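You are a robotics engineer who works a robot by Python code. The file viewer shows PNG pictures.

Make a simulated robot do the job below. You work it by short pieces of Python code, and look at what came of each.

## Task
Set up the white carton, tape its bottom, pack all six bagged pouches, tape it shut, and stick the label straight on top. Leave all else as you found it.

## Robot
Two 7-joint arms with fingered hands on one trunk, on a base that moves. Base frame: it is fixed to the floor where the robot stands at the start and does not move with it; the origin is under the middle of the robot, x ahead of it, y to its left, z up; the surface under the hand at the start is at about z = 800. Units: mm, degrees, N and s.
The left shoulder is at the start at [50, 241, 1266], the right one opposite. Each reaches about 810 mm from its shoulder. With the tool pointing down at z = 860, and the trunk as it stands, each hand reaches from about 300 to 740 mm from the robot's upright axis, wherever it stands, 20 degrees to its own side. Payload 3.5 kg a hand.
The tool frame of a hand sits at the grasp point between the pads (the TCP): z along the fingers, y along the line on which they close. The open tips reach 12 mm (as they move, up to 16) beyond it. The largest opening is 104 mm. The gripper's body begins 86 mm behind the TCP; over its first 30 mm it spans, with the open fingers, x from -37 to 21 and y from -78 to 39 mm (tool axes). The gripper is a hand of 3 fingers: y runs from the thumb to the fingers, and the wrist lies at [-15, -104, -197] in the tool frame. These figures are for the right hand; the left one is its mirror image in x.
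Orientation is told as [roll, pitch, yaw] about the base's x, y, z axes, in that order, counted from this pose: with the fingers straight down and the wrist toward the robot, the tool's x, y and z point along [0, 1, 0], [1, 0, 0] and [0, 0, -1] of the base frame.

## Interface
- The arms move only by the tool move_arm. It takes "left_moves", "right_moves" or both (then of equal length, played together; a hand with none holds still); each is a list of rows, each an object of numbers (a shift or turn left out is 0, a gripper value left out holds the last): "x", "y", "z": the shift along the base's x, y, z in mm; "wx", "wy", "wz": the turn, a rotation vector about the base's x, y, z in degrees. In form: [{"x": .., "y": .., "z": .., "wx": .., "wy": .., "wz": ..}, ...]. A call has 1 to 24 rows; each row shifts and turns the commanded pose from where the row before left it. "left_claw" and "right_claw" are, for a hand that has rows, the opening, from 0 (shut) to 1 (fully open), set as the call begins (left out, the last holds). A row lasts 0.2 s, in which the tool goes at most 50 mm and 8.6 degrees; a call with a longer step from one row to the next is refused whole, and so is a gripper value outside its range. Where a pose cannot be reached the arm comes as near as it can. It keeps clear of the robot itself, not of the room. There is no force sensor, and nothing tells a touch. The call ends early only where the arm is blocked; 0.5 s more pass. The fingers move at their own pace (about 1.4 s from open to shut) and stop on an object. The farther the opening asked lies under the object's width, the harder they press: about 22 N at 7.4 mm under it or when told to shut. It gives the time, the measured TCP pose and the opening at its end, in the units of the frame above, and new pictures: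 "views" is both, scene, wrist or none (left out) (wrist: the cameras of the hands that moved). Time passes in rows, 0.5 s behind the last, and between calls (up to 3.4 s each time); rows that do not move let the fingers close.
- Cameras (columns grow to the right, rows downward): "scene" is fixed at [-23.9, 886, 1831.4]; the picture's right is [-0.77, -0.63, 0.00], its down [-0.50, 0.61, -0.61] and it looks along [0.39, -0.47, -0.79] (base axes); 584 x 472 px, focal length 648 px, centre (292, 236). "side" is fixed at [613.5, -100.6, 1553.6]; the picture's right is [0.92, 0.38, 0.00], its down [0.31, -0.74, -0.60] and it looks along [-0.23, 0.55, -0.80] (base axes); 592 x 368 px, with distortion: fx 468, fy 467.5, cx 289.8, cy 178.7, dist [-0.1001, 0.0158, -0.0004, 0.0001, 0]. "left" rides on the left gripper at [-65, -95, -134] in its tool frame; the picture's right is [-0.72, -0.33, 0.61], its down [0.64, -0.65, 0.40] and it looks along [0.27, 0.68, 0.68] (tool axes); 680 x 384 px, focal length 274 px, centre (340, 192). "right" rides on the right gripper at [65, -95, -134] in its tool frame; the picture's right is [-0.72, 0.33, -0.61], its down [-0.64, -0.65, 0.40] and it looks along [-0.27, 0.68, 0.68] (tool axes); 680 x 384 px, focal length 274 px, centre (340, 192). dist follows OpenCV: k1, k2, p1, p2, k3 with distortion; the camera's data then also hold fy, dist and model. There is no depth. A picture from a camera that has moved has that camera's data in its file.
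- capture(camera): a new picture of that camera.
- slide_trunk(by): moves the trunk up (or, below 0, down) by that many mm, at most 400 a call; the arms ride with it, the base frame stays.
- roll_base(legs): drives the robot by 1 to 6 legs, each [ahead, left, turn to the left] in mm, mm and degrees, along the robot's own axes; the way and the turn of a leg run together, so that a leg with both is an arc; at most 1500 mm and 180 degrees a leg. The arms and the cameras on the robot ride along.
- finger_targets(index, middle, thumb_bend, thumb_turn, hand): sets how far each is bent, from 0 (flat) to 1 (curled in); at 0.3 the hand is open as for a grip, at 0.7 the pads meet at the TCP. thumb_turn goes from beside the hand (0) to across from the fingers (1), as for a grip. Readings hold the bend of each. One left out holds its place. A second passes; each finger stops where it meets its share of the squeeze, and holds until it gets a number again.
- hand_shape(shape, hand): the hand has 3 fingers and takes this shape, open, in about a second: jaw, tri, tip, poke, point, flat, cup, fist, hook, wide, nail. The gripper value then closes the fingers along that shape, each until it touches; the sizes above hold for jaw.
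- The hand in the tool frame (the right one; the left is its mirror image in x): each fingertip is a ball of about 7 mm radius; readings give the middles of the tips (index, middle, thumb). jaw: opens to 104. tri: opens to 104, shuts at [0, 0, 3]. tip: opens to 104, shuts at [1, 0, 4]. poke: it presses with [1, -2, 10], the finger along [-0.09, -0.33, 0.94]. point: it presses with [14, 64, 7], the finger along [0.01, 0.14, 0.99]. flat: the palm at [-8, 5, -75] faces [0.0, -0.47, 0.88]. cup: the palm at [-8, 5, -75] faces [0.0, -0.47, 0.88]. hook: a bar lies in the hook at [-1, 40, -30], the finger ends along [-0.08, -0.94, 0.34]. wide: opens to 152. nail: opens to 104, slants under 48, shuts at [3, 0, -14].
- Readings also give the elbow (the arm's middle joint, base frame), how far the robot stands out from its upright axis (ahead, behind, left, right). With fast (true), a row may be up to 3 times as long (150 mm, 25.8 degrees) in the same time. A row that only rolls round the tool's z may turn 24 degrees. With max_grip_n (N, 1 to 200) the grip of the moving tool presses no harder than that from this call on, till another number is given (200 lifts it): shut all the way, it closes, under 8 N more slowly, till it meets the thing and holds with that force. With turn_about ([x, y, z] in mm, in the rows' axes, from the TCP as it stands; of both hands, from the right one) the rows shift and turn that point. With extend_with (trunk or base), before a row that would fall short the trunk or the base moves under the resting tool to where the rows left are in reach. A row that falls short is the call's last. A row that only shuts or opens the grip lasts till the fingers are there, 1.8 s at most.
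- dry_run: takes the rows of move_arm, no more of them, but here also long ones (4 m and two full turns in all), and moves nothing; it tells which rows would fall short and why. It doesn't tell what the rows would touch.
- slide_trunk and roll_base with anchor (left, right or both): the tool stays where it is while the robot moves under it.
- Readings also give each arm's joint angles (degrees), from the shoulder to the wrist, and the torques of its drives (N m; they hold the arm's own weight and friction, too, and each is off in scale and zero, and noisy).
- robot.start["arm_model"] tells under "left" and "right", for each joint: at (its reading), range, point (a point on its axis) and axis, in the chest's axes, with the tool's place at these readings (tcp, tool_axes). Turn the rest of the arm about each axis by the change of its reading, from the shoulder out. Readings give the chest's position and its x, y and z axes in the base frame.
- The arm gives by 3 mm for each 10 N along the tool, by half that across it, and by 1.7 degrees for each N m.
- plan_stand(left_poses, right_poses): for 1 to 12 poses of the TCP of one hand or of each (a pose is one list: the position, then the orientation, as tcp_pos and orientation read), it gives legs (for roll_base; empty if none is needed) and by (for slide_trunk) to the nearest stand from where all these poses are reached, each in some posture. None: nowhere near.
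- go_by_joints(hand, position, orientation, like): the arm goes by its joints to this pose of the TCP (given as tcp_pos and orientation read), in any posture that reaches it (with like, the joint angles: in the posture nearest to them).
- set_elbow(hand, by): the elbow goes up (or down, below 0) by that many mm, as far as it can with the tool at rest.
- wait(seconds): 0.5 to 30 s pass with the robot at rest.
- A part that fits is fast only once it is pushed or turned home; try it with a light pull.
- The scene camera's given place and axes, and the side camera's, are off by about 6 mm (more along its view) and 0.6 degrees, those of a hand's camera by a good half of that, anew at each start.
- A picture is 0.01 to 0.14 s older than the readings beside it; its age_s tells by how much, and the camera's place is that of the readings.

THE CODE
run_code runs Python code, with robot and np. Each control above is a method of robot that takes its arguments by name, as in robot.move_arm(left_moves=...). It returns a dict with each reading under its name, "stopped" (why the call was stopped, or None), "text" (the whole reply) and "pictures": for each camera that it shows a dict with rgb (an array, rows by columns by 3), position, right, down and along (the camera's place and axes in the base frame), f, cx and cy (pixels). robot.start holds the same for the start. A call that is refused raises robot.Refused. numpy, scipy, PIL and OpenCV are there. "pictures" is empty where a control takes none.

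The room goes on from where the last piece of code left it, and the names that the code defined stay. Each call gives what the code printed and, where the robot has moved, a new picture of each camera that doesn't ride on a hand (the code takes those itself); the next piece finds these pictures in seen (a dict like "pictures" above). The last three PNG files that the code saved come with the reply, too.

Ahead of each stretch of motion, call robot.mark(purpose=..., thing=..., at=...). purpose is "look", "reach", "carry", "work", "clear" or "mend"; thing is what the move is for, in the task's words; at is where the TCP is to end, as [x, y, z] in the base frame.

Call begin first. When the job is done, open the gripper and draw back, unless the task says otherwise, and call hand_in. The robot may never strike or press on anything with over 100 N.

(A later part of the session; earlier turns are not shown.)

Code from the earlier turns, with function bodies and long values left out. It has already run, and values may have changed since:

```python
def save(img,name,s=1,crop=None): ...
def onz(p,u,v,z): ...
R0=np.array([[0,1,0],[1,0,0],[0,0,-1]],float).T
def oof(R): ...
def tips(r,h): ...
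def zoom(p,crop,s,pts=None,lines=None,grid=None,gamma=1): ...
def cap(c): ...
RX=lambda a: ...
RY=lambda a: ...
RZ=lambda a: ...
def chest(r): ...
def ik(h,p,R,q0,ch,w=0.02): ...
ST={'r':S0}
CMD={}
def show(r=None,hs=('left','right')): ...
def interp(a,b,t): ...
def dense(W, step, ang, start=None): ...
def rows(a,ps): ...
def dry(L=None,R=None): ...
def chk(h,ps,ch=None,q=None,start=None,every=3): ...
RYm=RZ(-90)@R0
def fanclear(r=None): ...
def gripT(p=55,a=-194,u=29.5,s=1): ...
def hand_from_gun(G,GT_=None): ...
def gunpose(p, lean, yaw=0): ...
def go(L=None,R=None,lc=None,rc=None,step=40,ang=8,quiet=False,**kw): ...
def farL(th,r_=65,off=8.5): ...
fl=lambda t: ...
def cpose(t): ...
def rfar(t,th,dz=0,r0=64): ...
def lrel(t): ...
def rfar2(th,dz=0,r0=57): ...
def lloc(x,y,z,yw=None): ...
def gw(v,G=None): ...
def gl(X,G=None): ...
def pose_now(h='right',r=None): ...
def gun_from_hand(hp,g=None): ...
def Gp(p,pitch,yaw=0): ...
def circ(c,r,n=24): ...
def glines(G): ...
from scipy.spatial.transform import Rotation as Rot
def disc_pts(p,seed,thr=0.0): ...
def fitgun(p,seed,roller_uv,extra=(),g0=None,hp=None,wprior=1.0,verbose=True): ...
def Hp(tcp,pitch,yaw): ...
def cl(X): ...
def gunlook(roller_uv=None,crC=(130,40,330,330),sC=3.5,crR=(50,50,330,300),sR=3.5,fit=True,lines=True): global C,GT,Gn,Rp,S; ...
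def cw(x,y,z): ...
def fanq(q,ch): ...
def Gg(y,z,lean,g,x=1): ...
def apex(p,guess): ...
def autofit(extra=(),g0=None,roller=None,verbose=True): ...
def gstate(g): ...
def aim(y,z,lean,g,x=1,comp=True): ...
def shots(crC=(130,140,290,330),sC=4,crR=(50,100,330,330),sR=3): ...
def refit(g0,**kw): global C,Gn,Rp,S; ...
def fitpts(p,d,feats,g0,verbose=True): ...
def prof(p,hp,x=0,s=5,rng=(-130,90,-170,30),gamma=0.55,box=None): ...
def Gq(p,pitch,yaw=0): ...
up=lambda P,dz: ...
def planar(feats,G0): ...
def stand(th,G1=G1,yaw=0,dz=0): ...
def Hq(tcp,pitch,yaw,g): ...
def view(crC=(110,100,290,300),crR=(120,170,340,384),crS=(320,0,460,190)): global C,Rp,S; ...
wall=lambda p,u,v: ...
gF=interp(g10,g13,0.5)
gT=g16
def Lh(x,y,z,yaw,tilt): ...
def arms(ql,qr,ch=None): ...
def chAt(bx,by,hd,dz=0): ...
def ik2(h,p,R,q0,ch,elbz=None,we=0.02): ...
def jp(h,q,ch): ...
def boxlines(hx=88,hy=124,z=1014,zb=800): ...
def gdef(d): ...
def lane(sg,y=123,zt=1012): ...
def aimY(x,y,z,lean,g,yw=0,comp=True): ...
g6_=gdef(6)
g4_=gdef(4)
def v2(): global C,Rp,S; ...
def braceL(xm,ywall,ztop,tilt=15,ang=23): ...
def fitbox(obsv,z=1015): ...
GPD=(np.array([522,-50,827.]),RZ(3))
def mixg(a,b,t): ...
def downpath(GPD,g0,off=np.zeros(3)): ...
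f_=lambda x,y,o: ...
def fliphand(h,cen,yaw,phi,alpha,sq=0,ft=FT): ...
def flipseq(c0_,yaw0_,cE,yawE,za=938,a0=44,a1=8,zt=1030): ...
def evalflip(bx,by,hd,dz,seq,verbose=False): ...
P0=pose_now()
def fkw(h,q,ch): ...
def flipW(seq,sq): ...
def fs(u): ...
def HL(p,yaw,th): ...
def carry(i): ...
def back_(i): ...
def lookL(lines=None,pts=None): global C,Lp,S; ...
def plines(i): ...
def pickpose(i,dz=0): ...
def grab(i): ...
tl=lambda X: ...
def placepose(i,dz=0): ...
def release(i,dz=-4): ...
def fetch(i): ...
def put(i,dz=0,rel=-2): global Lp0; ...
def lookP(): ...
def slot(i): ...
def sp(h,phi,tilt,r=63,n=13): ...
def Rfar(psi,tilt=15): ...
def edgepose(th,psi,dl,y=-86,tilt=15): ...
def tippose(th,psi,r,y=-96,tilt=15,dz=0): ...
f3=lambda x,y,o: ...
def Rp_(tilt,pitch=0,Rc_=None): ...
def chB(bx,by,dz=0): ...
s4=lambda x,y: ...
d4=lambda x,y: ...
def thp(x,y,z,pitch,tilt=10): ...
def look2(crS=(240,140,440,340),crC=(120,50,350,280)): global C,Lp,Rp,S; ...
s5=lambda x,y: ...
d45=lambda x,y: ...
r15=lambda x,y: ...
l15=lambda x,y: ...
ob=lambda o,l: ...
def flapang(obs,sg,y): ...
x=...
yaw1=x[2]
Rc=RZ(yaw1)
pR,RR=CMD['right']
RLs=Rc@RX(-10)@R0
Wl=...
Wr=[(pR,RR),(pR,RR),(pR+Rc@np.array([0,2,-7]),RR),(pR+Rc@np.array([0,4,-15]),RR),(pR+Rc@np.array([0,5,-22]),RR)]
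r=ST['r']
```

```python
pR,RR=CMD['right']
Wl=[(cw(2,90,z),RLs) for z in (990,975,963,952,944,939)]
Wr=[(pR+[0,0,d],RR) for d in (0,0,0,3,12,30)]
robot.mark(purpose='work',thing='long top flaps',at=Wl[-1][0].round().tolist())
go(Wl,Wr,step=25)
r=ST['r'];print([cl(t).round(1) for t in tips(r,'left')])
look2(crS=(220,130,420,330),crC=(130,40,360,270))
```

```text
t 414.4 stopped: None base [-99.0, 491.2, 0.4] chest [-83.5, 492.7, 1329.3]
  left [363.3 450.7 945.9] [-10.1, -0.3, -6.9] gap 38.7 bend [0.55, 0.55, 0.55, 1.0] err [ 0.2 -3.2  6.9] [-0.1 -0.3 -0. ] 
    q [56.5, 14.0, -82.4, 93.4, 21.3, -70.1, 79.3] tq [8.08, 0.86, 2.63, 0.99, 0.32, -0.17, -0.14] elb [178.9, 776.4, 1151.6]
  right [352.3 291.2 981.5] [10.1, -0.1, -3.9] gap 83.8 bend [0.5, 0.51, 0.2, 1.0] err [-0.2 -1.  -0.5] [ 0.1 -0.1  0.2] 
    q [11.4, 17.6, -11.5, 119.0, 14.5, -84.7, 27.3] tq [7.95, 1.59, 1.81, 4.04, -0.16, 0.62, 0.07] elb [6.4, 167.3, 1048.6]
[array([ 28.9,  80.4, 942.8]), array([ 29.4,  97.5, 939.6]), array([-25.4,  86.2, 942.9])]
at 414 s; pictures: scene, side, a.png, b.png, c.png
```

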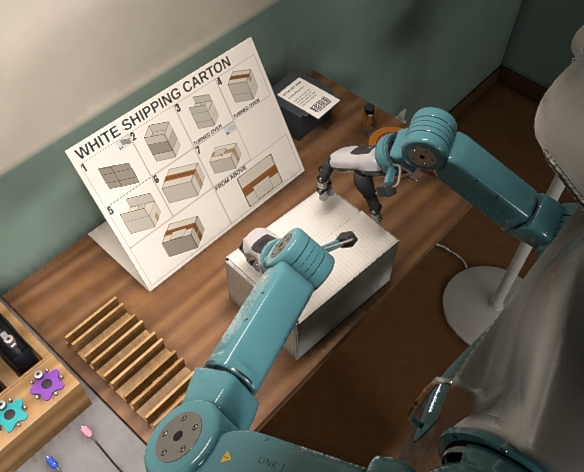

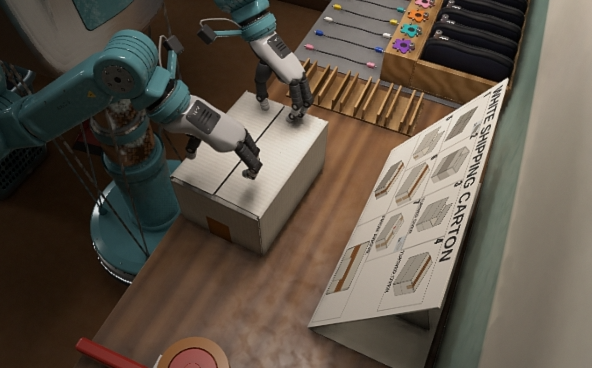

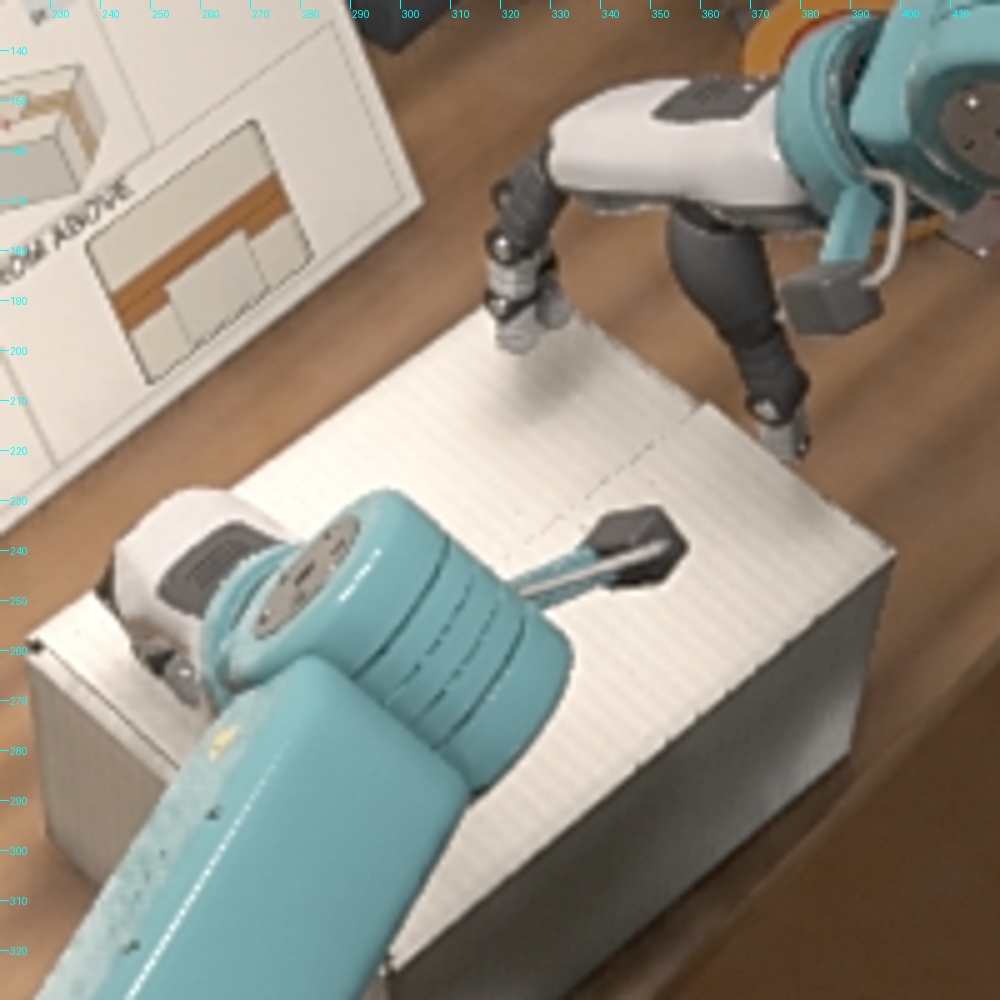

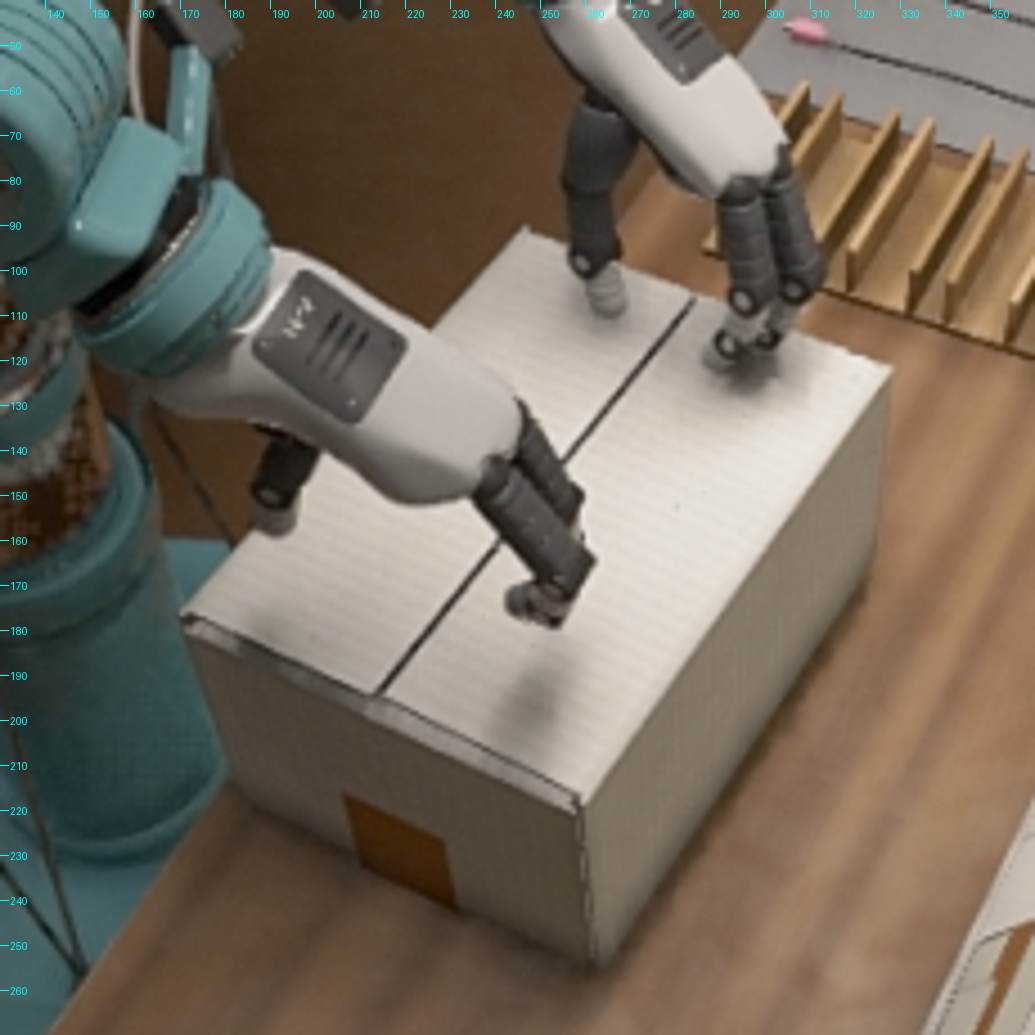

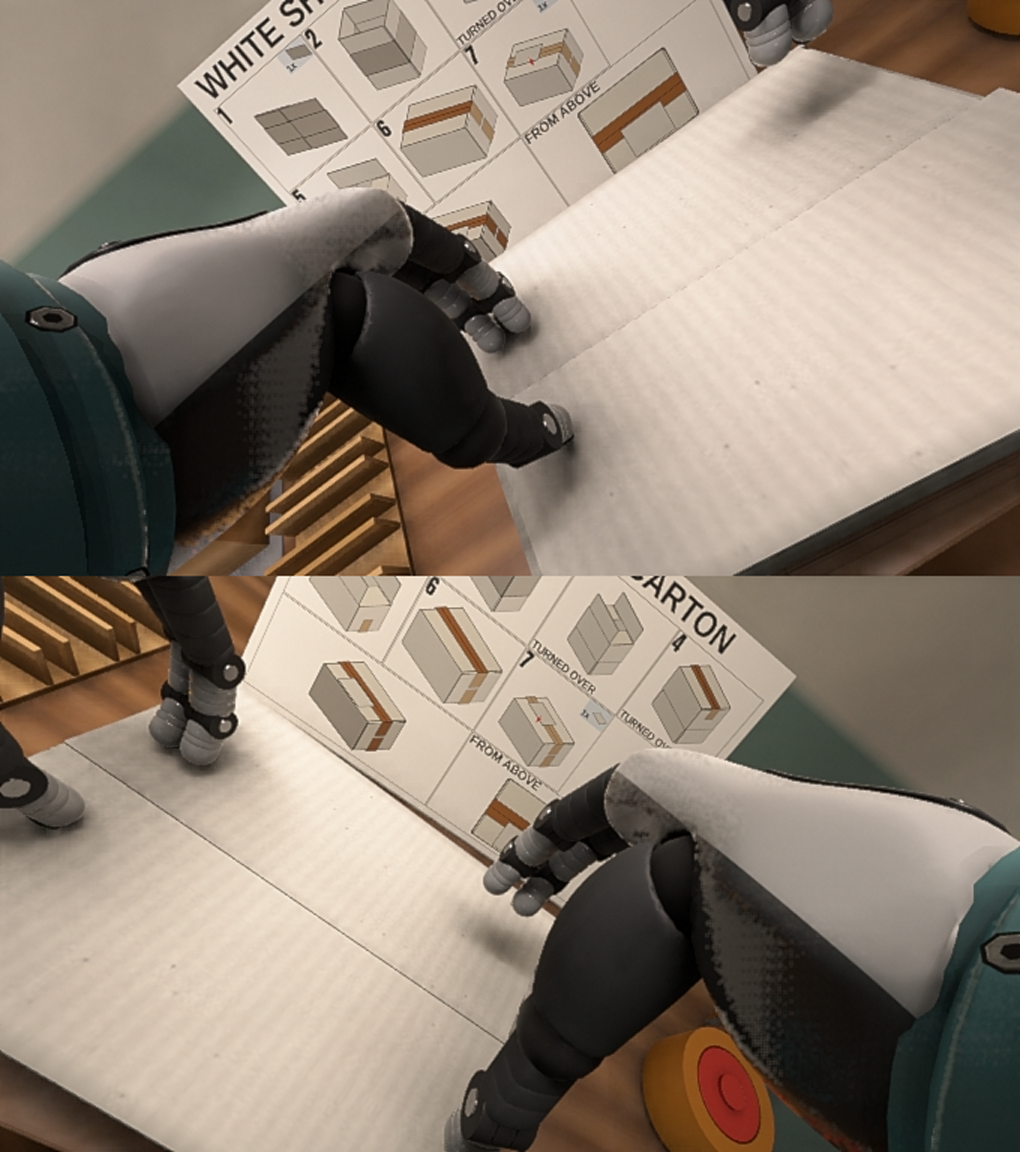

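```python
np.set_printoptions(precision=3,suppress=True)
for n in ['GPD','GUN0','gF','gT','gN','g4_','g6_']: print(n,globals()[n])
```

```text
GPD (array([522., -50., 827.]), array([[ 0.999, -0.052,  0.   ],
       [ 0.052,  0.999,  0.   ],
       [ 0.   ,  0.   ,  1.   ]]))
GUN0 (array([558., -39., 827.]), array([[ 0.989, -0.148,  0.   ],
       [ 0.148,  0.989,  0.   ],
       [ 0.   ,  0.   ,  1.   ]]))
gF (array([-223.706,   28.093,    3.288]), array([[ 0.03 ,  0.01 ,  1.   ],
       [ 0.019, -1.   ,  0.009],
       [ 0.999,  0.019, -0.03 ]]))
gT (array([-222.698,   29.748,    3.861]), array([[ 0.049, -0.135,  0.99 ],
       [ 0.076, -0.987, -0.139],
       [ 0.996,  0.082, -0.038]]))
gN (array([-222.5,   29. ,    3.5]), array([[ 0.035,  0.   ,  0.999],
       [ 0.   , -1.   ,  0.   ],
       [ 0.999,  0.   , -0.035]]))
g4_ (array([-223.706,   28.093,    3.288]), array([[ 0.028,  0.079,  0.996],
       [ 0.021, -0.997,  0.079],
       [ 0.999,  0.019, -0.03 ]]))
g6_ (array([-223.706,   28.093,    3.288]), array([[ 0.028,  0.114,  0.993],
       [ 0.022, -0.993,  0.114],
       [ 0.999,  0.019, -0.03 ]]))
at 414 s; pictures: none, as the robot has not moved
```

```python
np.set_printoptions(precision=1,suppress=True)
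S=cap('scene');C=cap('side')
x=fitbox([ob(s5(891,552),(-86,-120)),ob(s5(393,962),(-86,120)),ob(s5(28,640),(86,120)),ob(d45(186,618),(-86,-120)),ob(d45(580,798),(86,-120)),ob(d45(889,370),(86,120)),ob(d45(526,228),(-86,120))],z=930)
print('seam',[cl(onz(*o,933)).round(1) for o in (d45(377,693),d45(694,299),s5(700,405),r15(65,743),r15(500,1040))])
print(P0 if 'P0' in globals() else None)
Gh=(np.array([525.,-51,827]),GPD[1])
save(zoom(S,(340,80,500,210),6,lines=glines(Gh),grid=10,gamma=0.7),'a.png');save(zoom(C,(60,290,260,368),5,lines=glines(Gh),grid=10,gamma=0.7),'b.png')
ch=chest(ST['r'])
qg=np.array([1.5,13,25,39,11,45,94.]); tg=hand_from_gun(Gh,gripT(88,-220.5,29.5,3.5)); print(tg[0],oof(tg[1]))
Pb=(tg[0]+[-25,0,65],RY(12)@tg[1]); qb,e=ik('right',*Pb,qg,ch); qg,e2=ik('right',*tg,qg,ch); print(qb,e,qg,e2)
qa=np.array(ST['r']['right_joint angles'])
for t in np.linspace(0,1,11):
    q=qa+(qb-qa)*t; P_=fkw('right',q,ch); print(round(t,1),P_[0].round(),np.round(oof(P_[1])),'cam',(P_[0]+P_[1]@[75,-95,-134]).round(),fanq(q,ch)[0],*jp('right',q,ch))
```

```text
[350.5 364.7  -6.8] [[1.3, -1.9], [-0.5, 2.7], [-1.2, -1.7], [-0.5, 1.6], [1.7, -3.3], [-1.4, 1.2], [0.8, 1.5]]
seam [array([  -1.6, -116.3,  933. ]), array([ -0.2, 113.1, 933. ]), array([   0.5, -115.9,  933. ]), array([  0.4, 116.8, 933. ]), array([  -0.3, -109.3,  933. ])]
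(array([298.8, -29.6, 830.3]), array([[ 0. ,  0.1,  1. ],
       [ 0. , -1. ,  0.1],
       [ 1. ,  0. , -0. ]]))
[303.3 -33.1 830.5] [ 88.   0. -87.]
[-14.6   3.8  33.7  85.9   7.2   4.9  87.8] 0.021181555758909537 [ 2.3 12.3 25.5 39.9 11.7 42.6 91.9] 0.0016850197645582297
0.0 [352. 292. 981.] [10. -0. -4.] cam [ 261.  348. 1126.] 373 [   9.  167. 1046.] [ 244.  250. 1172.]
0.1 [375. 276. 973.] [ 18.  -3. -13.] cam [ 282.  329. 1119.] 373 [  -4.  172. 1042.] [ 247.  230. 1151.]
0.2 [393. 253. 965.] [ 25.  -4. -23.] cam [ 299.  304. 1110.] 367 [ -17.  176. 1039.] [ 247.  209. 1128.]
0.3 [405. 224. 956.] [ 33.  -5. -33.] cam [ 309.  275. 1100.] 354 [ -30.  181. 1036.] [ 242.  187. 1104.]
0.4 [411. 191. 946.] [ 40.  -5. -42.] cam [ 312.  242. 1088.] 334 [ -43.  186. 1033.] [ 232.  166. 1078.]
0.5 [409. 154. 936.] [ 47.  -4. -51.] cam [ 307.  207. 1074.] 310 [ -57.  191. 1032.] [ 218.  145. 1052.]
0.6 [399. 115. 925.] [ 53.  -4. -59.] cam [ 293.  172. 1060.] 286 [ -71.  196. 1031.] [ 199.  125. 1025.]
0.7 [381.  75. 916.] [ 59.  -2. -67.] cam [ 272.  138. 1045.] 266 [ -86.  201. 1031.] [176. 106. 999.]
0.8 [354.  36. 907.] [ 65.  -1. -75.] cam [ 242.  106. 1029.] 252 [-100.  206. 1031.] [148.  89. 975.]
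0.9 [320.  -1. 900.] [ 71.  -0. -81.] cam [ 205.   78. 1015.] 246 [-115.  211. 1033.] [115.  74. 951.]
1.0 [278. -33. 896.] [ 76.   1. -87.] cam [ 162.   55. 1002.] 250 [-129.  216. 1035.] [ 78.  61. 930.]
at 414 s; pictures: a.png, b.png
```

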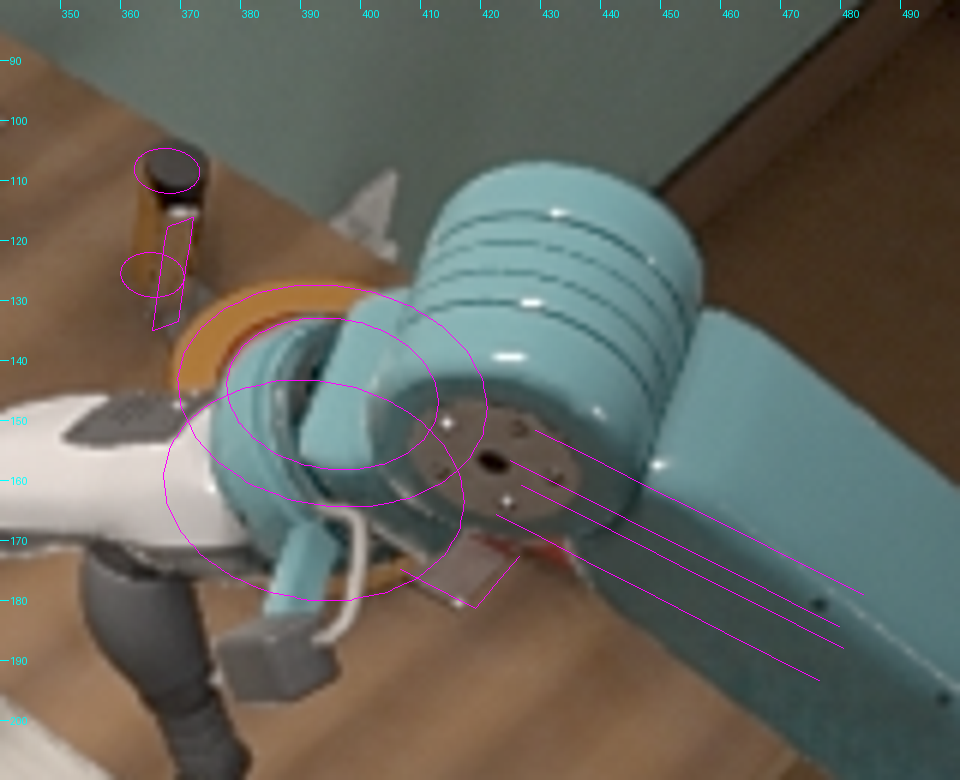

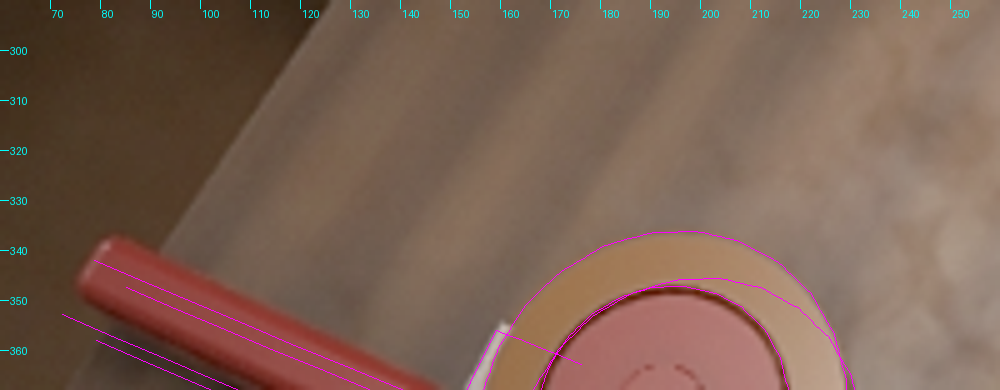

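```python
Gh=(np.array([525.,-52,827]),RZ(-0.7)@GPD[1]); tg=hand_from_gun(Gh,gripT(88,-220.5,29.5,3.5))
Pb=(tg[0]+[-24,0,55],RY(11)@tg[1]); qb,e=ik('right',*Pb,qg,ch)
Wr=[]
for t in np.linspace(0,1,11)[1:]:
    P_=fkw('right',qa+(qb-qa)*t,ch); lin=CMD['right'][0]+(Pb[0]-CMD['right'][0])*t
    p=0.55*P_[0]+0.45*lin+np.array([0,0,14*np.sin(np.pi*t)]); Wr.append((p,P_[1]))
Wr[-1]=Pb
chk('right',Wr,every=2); t=robot.dry_run(right_moves=rows(CMD['right'],Wr))['text']; print(t)
RLs=Rc@RY(-3.5)@RX(-10)@R0; Ls=(cw(1,88,939),RLs)
if t.startswith('every'):
    robot.mark(purpose='reach',thing='tape gun',at=tg[0].round().tolist())
    ST['r']=robot.hand_shape(shape='jaw',hand='right')
    go(L=[interp(CMD['left'],Ls,min(1,(i+1)/4)) for i in range(len(Wr))],R=Wr,rc=0.48,step=48,ang=8.5); print(fanclear())
    print([cl(t).round(1) for t in tips(ST['r'],'left')])
    Rp=cap('right');S=cap('scene');C=cap('side')
    save(zoom(Rp,(100,150,400,384),3.4,lines=glines(Gh),grid=10,gamma=0.6),'a.png');save(zoom(S,(340,80,500,210),6,lines=glines(Gh),grid=10,gamma=0.7),'b.png');save(zoom(C,(160,70,340,270),5,grid=10,gamma=0.8),'c.png')
```

```text
r 0 [362. 269. 977.] [  7.  17.  -5. 119.  15. -76.  33.] e0.0 elb [ -15.  167. 1042.]
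r 2 [374. 212. 965.] [ -2.  13.   7. 116.  16. -59.  42.] e0.0 elb [ -60.  180. 1034.]
r 4 [370. 144. 947.] [ -8.   9.  17. 110.  17. -41.  51.] e0.0 elb [ -93.  199. 1032.]
r 6 [348.  71. 923.] [-12.   5.  25. 102.  19. -22.  59.] e0.0 elb [-114.  214. 1032.]
r 8 [307.   1. 897.] [-14.   4.  30.  90.  25.  -2.  66.] e0.0 elb [-124.  216. 1034.]
r 9 [279. -31. 886.] [-14.   5.  31.  82.  28.   9.  69.] e0.0 elb [-128.  210. 1036.]
every row is in reach
right fingertips at the last pose, as now bent (base frame): [[287.0, -63.0, 890.0], [281.0, -63.0, 873.0], [268.0, 31.0, 867.0]]
t 419.6 stopped: None base [-99.0, 491.2, 0.4] chest [-83.1, 492.8, 1328.8]
  left [362.2 452.6 943.5] [-10.0, -3.6, -6.7] gap 37.1 bend [0.56, 0.57, 0.55, 1.0] err [0.3 0.5 4.5] [-0.  -0.1  0.2] 
    q [56.0, 14.6, -84.4, 95.4, 16.2, -70.0, 82.7] tq [8.24, -0.51, 3.08, 2.07, 0.44, -0.09, -0.11] elb [178.6, 782.9, 1150.0]
  right [277.6 -32.2 885.9] [77.3, 0.4, -87.7] gap 49.4 bend [0.51, 0.51, 0.52, 1.0] err [-1.9 -0.8  0.4] [-0.  -0.3  0. ] 
    q [-14.4, 5.1, 31.4, 82.2, 23.3, 9.4, 73.7] tq [2.35, 3.66, 1.42, 5.03, -0.11, 0.83, -0.01] elb [-127.3, 210.2, 1033.4]
254
[array([ 26.2,  81.6, 941.4]), array([ 25.7,  99.2, 939.9]), array([-21.7,  88.5, 940.8])]
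at 420 s; pictures: scene, side, a.png, b.png, c.png
```

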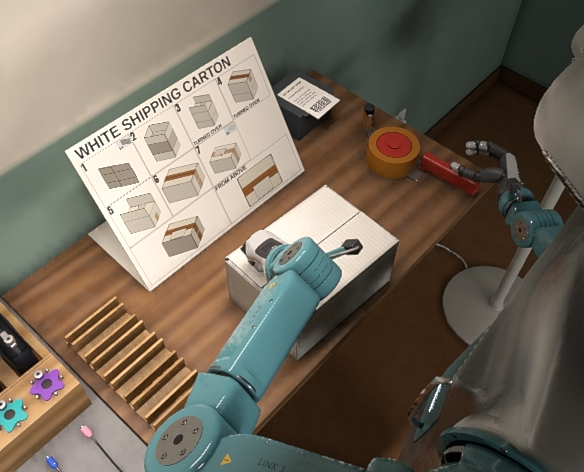

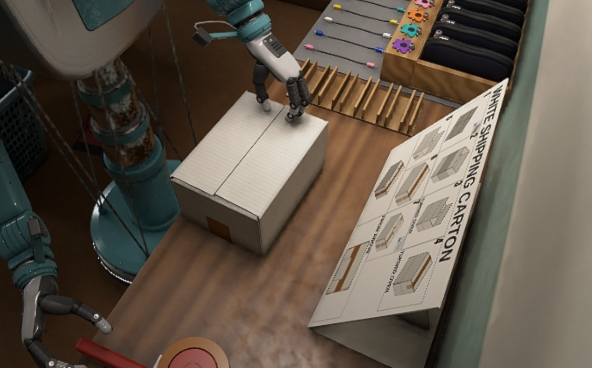

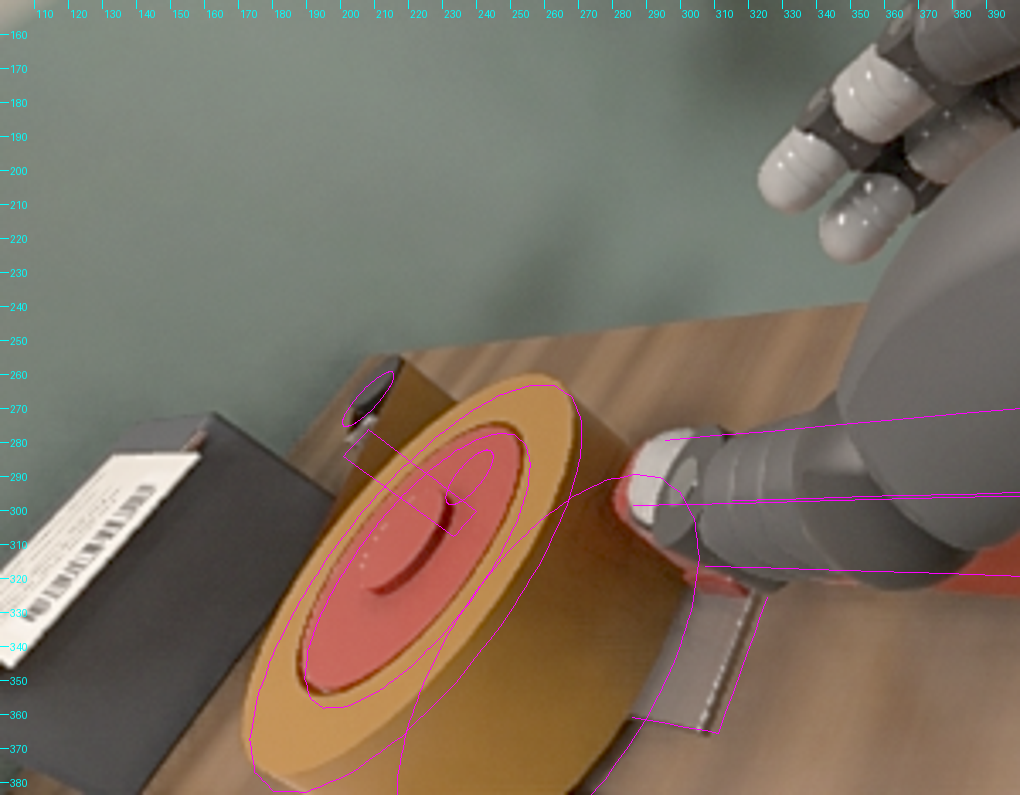

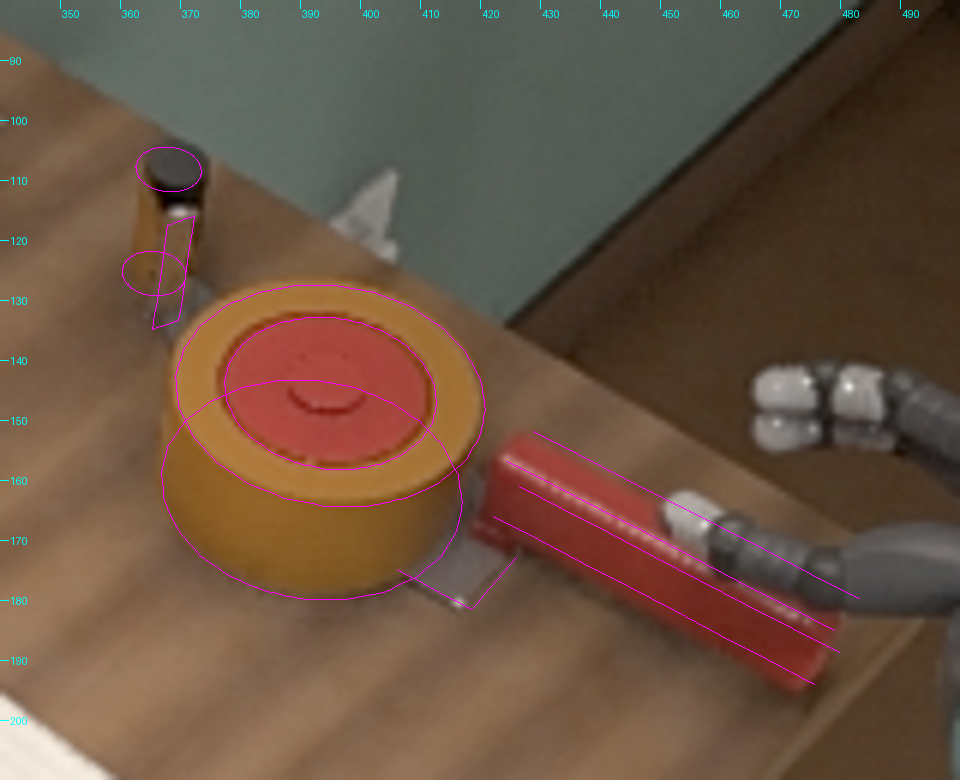

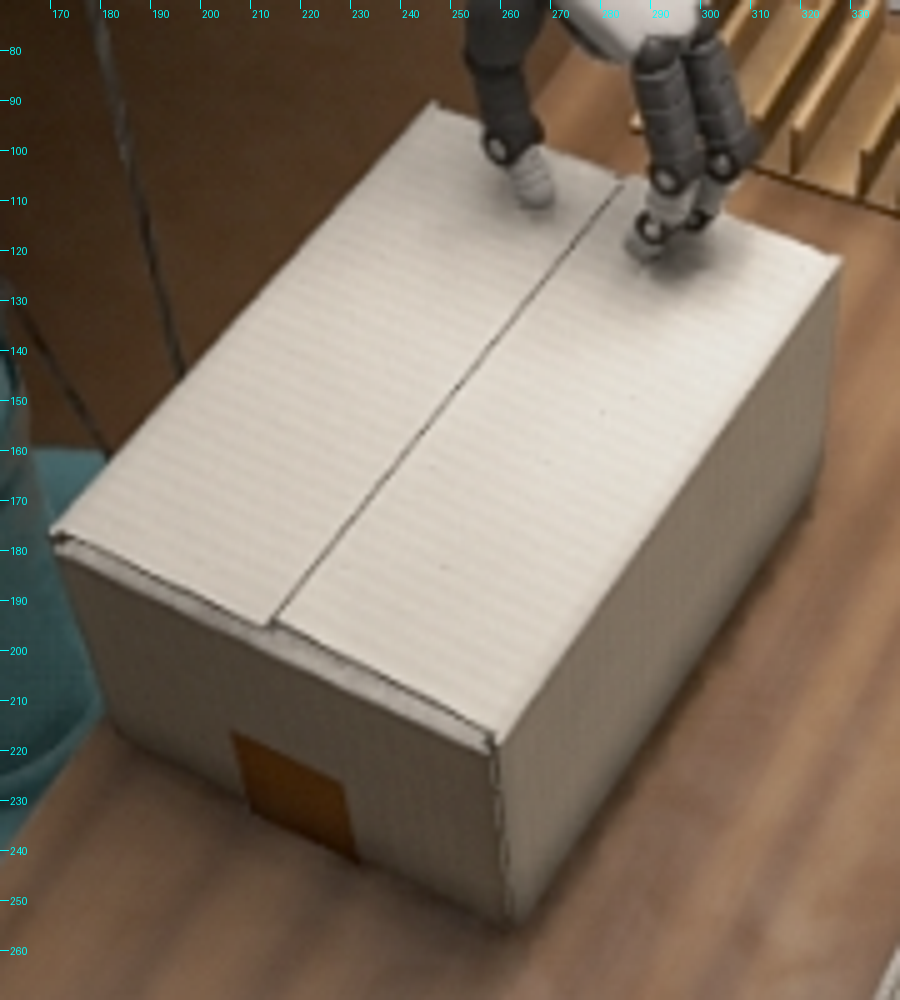

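```python
G1=planar([(Rp,[0,0,27],(211.2,264.1)),(Rp,[-105.5,58.2,28.5],(219.7,309.7)),(Rp,[-180.6,71,-26],(308.2,365.6)),(S,[0,0,27],(369.2,107.5)),(S,[-105.5,58.2,28],(394.5,145)),(S,[-180.6,71,-26],(416.7,181))],Gh)
tg=hand_from_gun(G1,gripT(88,-220.5,29.5,3.5)); print(tg[0],oof(tg[1]))
save(zoom(Rp,(100,150,500,384),2.6,lines=glines(G1),grid=10,gamma=0.6),'a.png');save(zoom(S,(340,80,500,210),6,lines=glines(G1),grid=10,gamma=0.7),'b.png');save(zoom(C,(60,290,260,368),5,lines=glines(G1),grid=10,gamma=0.7),'c.png')
```

```text
[525.8 -56.9  -8. ] [-0.6 -0.1  0.4  0.1  0.2  0.5 -0.1 -0.6 -0.  -1.7  0.6  0.1]
[305.1 -29.4 830.5] [ 88.    0.  -89.5]
at 420 s; pictures: a.png, b.png, c.png
```

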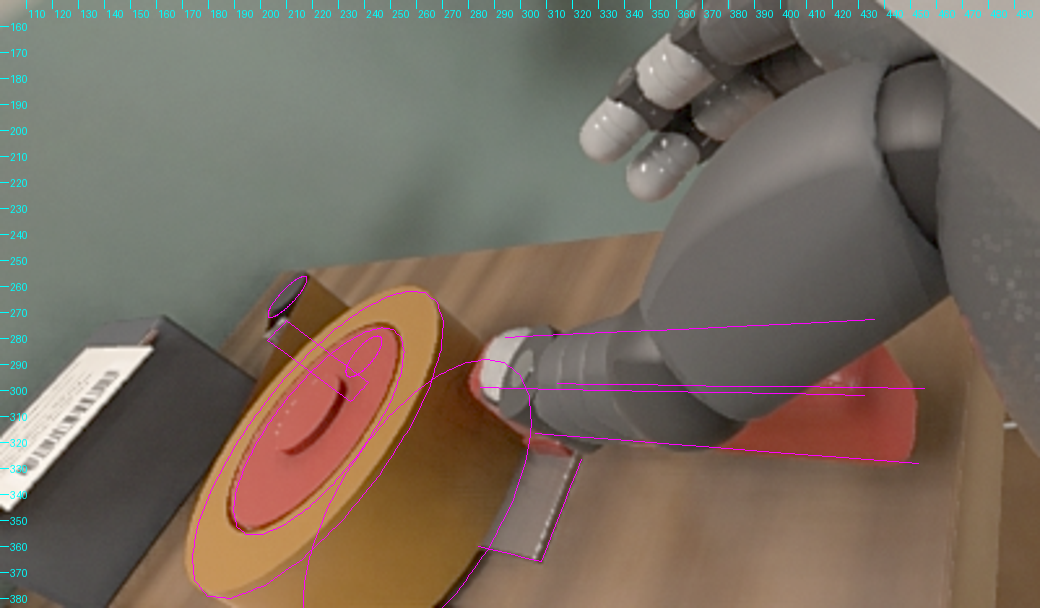

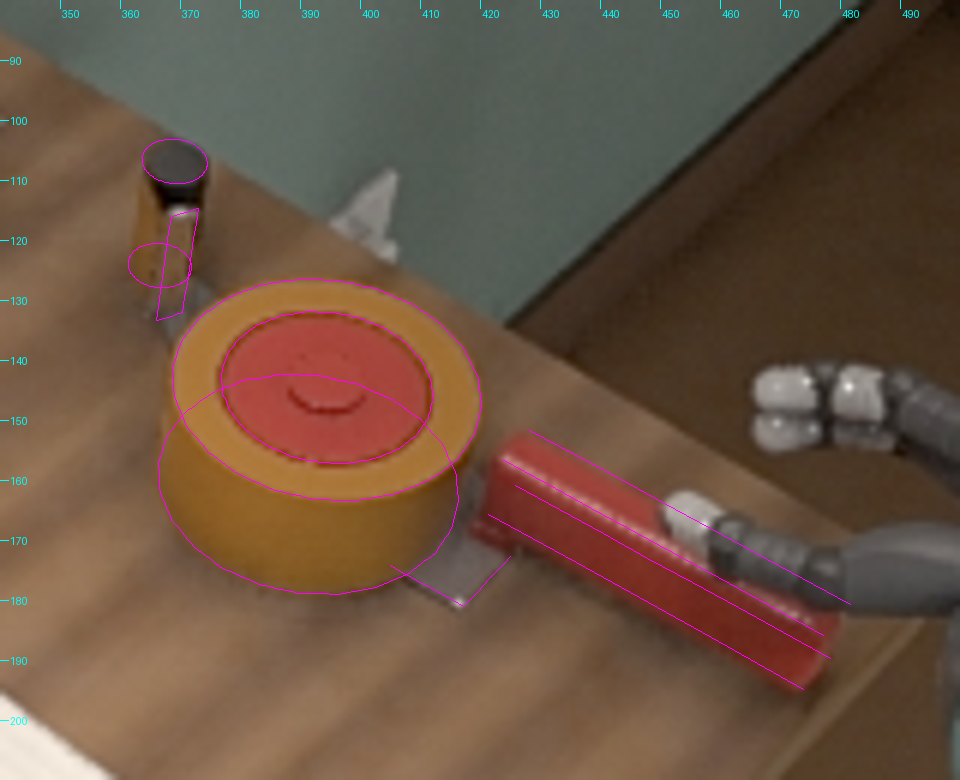

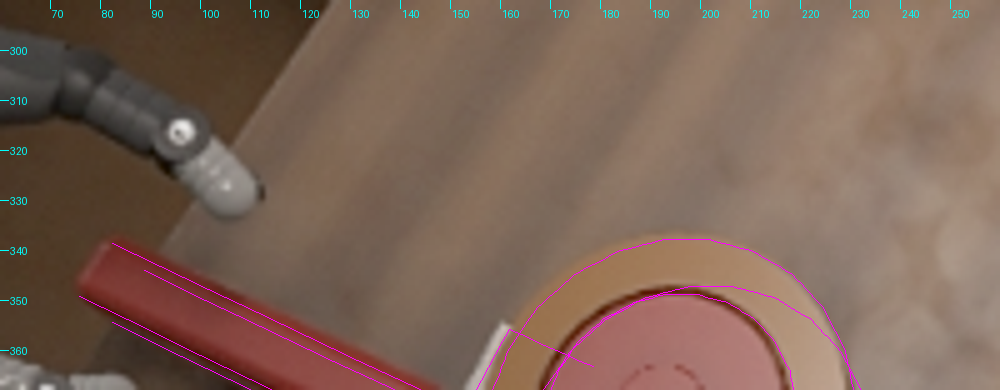

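```python
W=[(tg[0]+[-21,0,22],RY(4)@tg[1]),(tg[0]+[-15,0,3],tg[1]),(tg[0]+[0.5,0,1.5],tg[1])]
robot.mark(purpose='reach',thing='tape gun',at=tg[0].round().tolist())
go(R=W,step=[25,20,12])
hp=pose_now(); a=G1[1].T@(hp[0]-G1[0]); print('tcp in gun',a)
if abs(a[0]+220.5)<3.5 and abs(a[1]-29.5)<3.5 and abs(a[2]-3.5)<3:
    ST['r']=robot.move_arm(right_moves=[{}],right_claw=0.0); show(hs=('right',)); print(ST['r']['right_fingertips'])
Rp=cap('right');S=cap('scene');C=cap('side')
save(zoom(Rp,(140,200,340,384),5,lines=glines(G1),grid=10,gamma=0.6),'a.png');save(zoom(S,(340,80,500,210),6,lines=glines(G1),grid=10,gamma=0.7),'b.png')
```

```text
t 421.0 stopped: None base [-99.0, 491.2, 0.4] chest [-83.1, 492.8, 1328.8]
  right [305.  -31.  832.2] [88.0, 0.0, -89.5] gap 49.4 bend [0.51, 0.51, 0.52, 1.0] err [-0.6 -1.6  0.2] [ 0. -0. -0.] 
    q [0.8, 12.3, 20.8, 43.1, 23.1, 41.9, 84.3] tq [4.1, 4.0, 1.13, 4.05, -0.08, 0.84, -0.09] elb [-43.5, 176.9, 1034.3]
tcp in gun [-220.6   27.9    5.2]
t 423.0 stopped: None base [-99.0, 491.2, 0.4] chest [-83.1, 492.9, 1328.8]
  right [304.2 -30.3 832.6] [88.0, 0.1, -89.4] gap 18.3 bend [0.66, 0.65, 0.62, 1.0] err [-1.4 -0.9  0.6] [0.1 0.  0.1] 
    q [0.9, 12.3, 20.8, 43.1, 23.1, 41.7, 84.2] tq [4.77, 5.03, 0.75, 3.76, -0.01, 0.83, 0.03] elb [-43.5, 176.9, 1034.3]
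[[6.8, 13.6, 4.5], [-10.9, 13.9, 3.3], [0.0, -18.1, 2.6]]
at 423 s; pictures: scene, side, a.png, b.png
```

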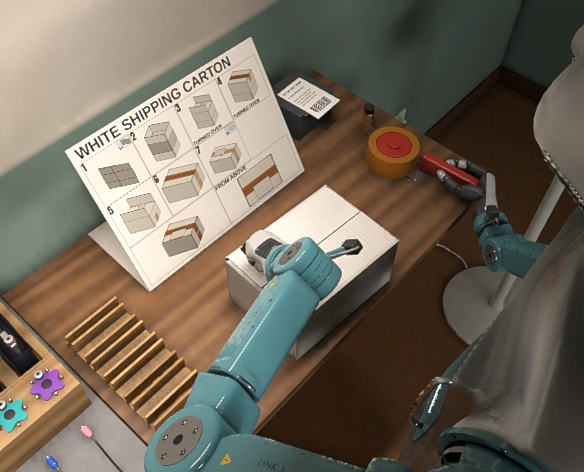

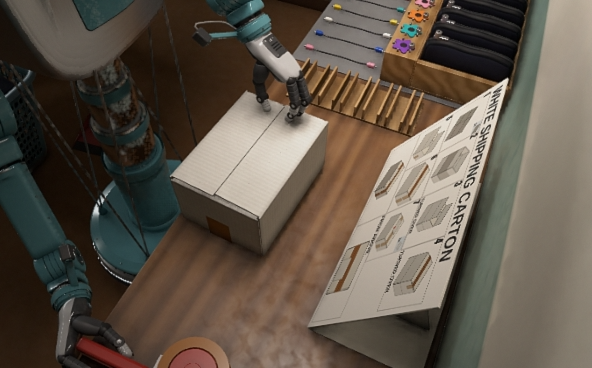

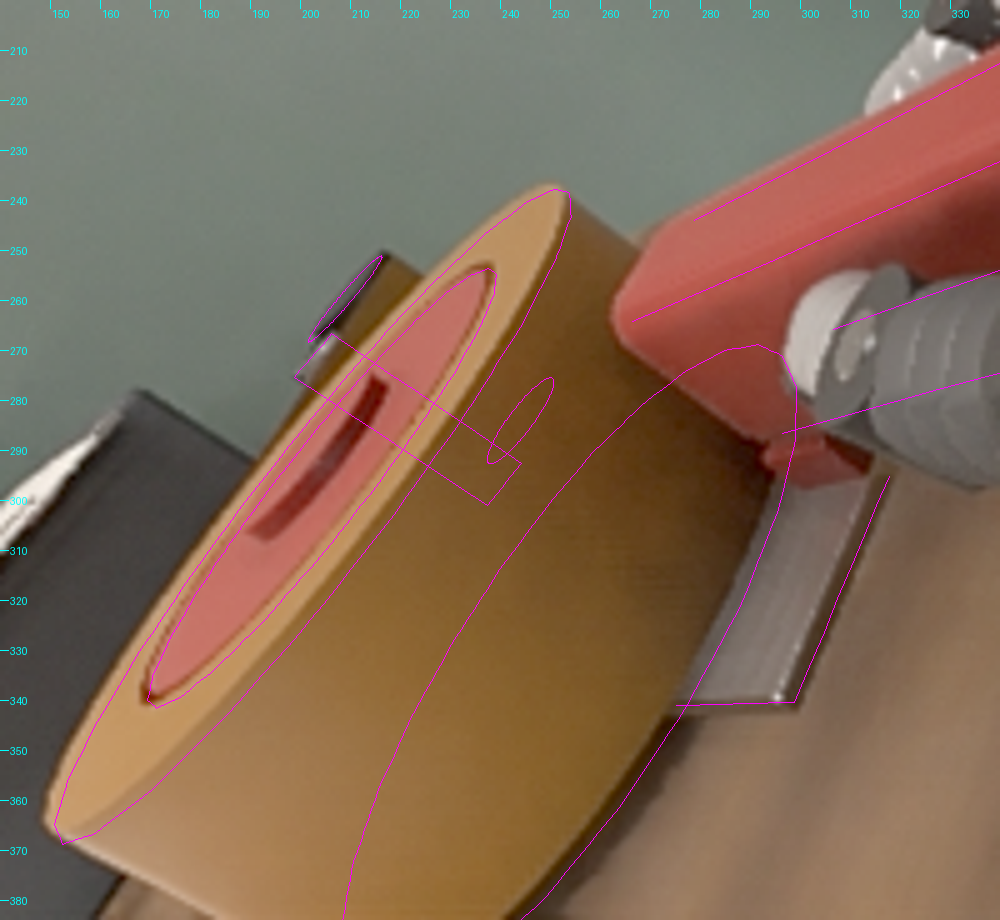

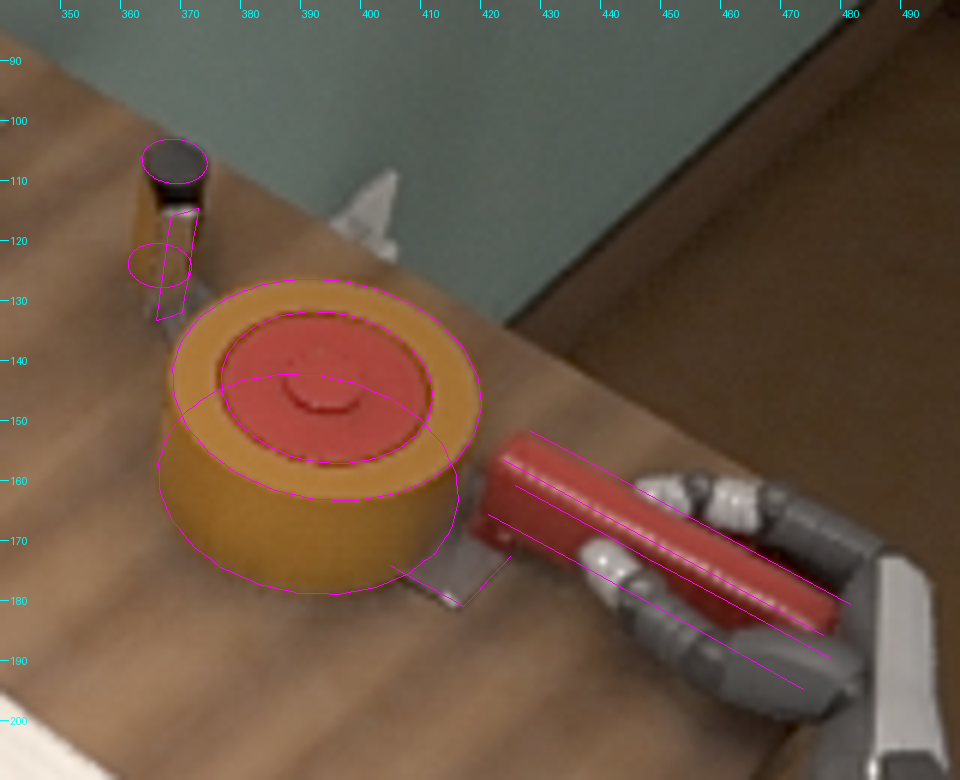

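```python
hp=pose_now(); GT=(G1[1].T@(hp[0]-G1[0]),G1[1].T@hp[1]); G1_pick3=G1; print(GT[0],Rot.from_matrix(GT[1]@gripT(90)[1].T).as_rotvec(degrees=True))
upw=[hand_from_gun(stand(t,G1,dz=d_),GT) for t,d_ in ((8,2),(16,2),(24,2),(32,2),(40,2.5),(48,3),(56,4),(64,6),(72,13))]
def Gw(p,lean,yaw,g,pitch=0): 
    G=gunpose(p,lean,yaw); return hand_from_gun((G[0],RY(pitch)@G[1]),g)
car=[Gw([495,-40,865],2,-180,gF,-10),Gw([440,30,925],6,-182,gF,-4),Gw([375,170,978],12,-185,gF),aimY(0,-70,978,17,gF,-180),aimY(0,-10,966,20,gF,-180)]
q=np.array(ST['r']['right_joint angles']);ql=np.array(ST['r']['left_joint angles']);ch=chest(ST['r'])
for P_ in dense({'right':upw+car},40,8.3)['right']:
    q,e=ik('right',*P_,q,ch)
    if any(np.allclose(P_[0],w[0]) for w in upw[::2]+car) or e>2: print('   ',P_[0].round(),q.round(),'%.1f'%e,jp('right',q,ch),fanq(q,ch)[0],arms(ql,q,ch)[0])
t=robot.dry_run(right_moves=rows(CMD['right'],upw+car))['text'];print(t)
# later poses of pass 1
P1=[aimY(0,-10,941.5,20,gT,-180),aimY(0,-110,941.5,26,gT,-180),aimY(2,-128,941,40,gF,-180),aimY(8,-123,925,47,g6_,-180),aimY(8,-121,876,48,g6_,-180),aimY(8,-150,875,47,g6_,-180),aimY(0,-200,900,40,g6_,-180),aimY(0,-250,930,25,g4_,-180)]
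for P_ in P1:
    q,e=ik('right',*P_,q,ch); print('   ',P_[0].round(),q.round(),'%.1f'%e,jp('right',q,ch),fanq(q,ch)[0])
```

```text
[-221.4   28.6    5.6] [0.1 2.  0.1]
    [310. -30. 865.] [-6.  6. 30. 70. 22. 18. 73.] 0.0 (array([ -85.,  208., 1029.]), array([113.,  72., 885.])) 255 435.0
    [335. -30. 924.] [ -1.  -4.  40.  96.   3. -21.  71.] 0.0 (array([ -62.,  253., 1025.]), array([151.,  73., 997.])) 235 408.0
    [375. -30. 975.] [  8.   3.  33. 103. -13. -53.  76.] 0.0 (array([ -12.,  220., 1031.]), array([ 218.,   73., 1096.])) 247 393.0
    [ 426.  -29. 1014.] [ 25.  11.  24.  94. -21. -76.  72.] 0.0 (array([  75.,  186., 1066.]), array([ 308.,   74., 1174.])) 293 370.0
    [ 485.  -29. 1044.] [ 49.  13.  17.  65. -32. -84.  68.] 0.0 (array([ 168.,  176., 1147.]), array([ 416.,   75., 1230.])) 339 347.0
    [ 459.  -20. 1087.] [ 55.   9.  24.  70. -41. -94.  54.] 0.0 (array([ 189.,  196., 1168.]), array([ 413.,   76., 1284.])) 366 326.0
    [ 428.   34. 1150.] [ 68.  -7.  40.  78. -68. -99.  38.] 0.0 (array([ 220.,  274., 1219.]), array([ 405.,  116., 1357.])) 446 259.0
    [ 377.  151. 1203.] [  71.  -21.   36.   90.  -82. -113.   34.] 13.2 (array([ 212.,  346., 1240.]), array([ 376.,  202., 1416.])) 527 206.0
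    [ 365.  186. 1203.] [  68.  -21.   33.   91.  -79. -113.   34.] 49.0 (array([ 208.,  347., 1228.]), array([ 376.,  214., 1408.])) 528 199.0
    [ 353.  221. 1203.] [  52.  -21.   15.  105.  -70. -113.   40.] 81.2 (array([ 172.,  354., 1164.]), array([ 332.,  270., 1378.])) 524 182.0
    [ 341.  257. 1203.] [  39.  -21.    1.  117.  -65. -113.   48.] 104.0 (array([ 128.,  361., 1119.]), array([ 282.,  318., 1349.])) 525 190.0
    [ 343.  281. 1196.] [  35.  -21.   -3.  120.  -60. -113.   56.] 110.4 (array([ 110.,  363., 1104.]), array([ 267.,  336., 1334.])) 527 191.0
    [ 346.  305. 1189.] [  31.  -21.   -7.  121.  -55. -113.   63.] 114.5 (array([  95.,  364., 1094.]), array([ 257.,  351., 1321.])) 529 189.0
every row is in reach
right fingertips at the last pose, as now bent (base frame): [[351.0, 293.0, 1180.0], [334.0, 293.0, 1181.0], [348.0, 322.0, 1192.0]]
    [ 347.  307. 1164.] [  30.  -21.  -10.  117.  -61. -113.   60.] 93.6 (array([  90.,  366., 1092.]), array([ 268.,  372., 1307.])) 530
    [ 332.  185. 1158.] [  52.  -21.   27.  107.  -69. -113.   31.] 54.7 (array([ 172.,  349., 1162.]), array([ 325.,  215., 1354.])) 494
    [ 326.  116. 1133.] [  81.  -19.   72.  101.  -81. -110.   17.] 0.0 (array([ 228.,  326., 1279.]), array([ 309.,   68., 1351.])) 381
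    [ 329.   98. 1101.] [ 96.  -9.  98.  92. -89. -98.  13.] 0.0 (array([ 240.,  272., 1339.]), array([ 307.,    3., 1302.])) 306
    [ 329.   97. 1050.] [ 96.  -6. 109.  89. -90. -89.  12.] 0.0 (array([ 241.,  257., 1334.]), array([ 306.,   -2., 1249.])) 272
    [ 326.   71. 1051.] [ 97.  -1. 110.  86. -93. -87.  12.] 0.0 (array([ 240.,  233., 1342.]), array([ 304.,  -24., 1252.])) 257
    [ 315.   44. 1092.] [103.  -3. 106.  89. -99. -84.  11.] 0.0 (array([ 237.,  240., 1373.]), array([ 295.,  -25., 1304.])) 284
    [ 315.   48. 1148.] [ 110.  -16.  103.   98. -109.  -73.   17.] 0.0 (array([ 224.,  308., 1411.]), array([ 303.,   42., 1371.])) 374
at 423 s; pictures: scene, side
```

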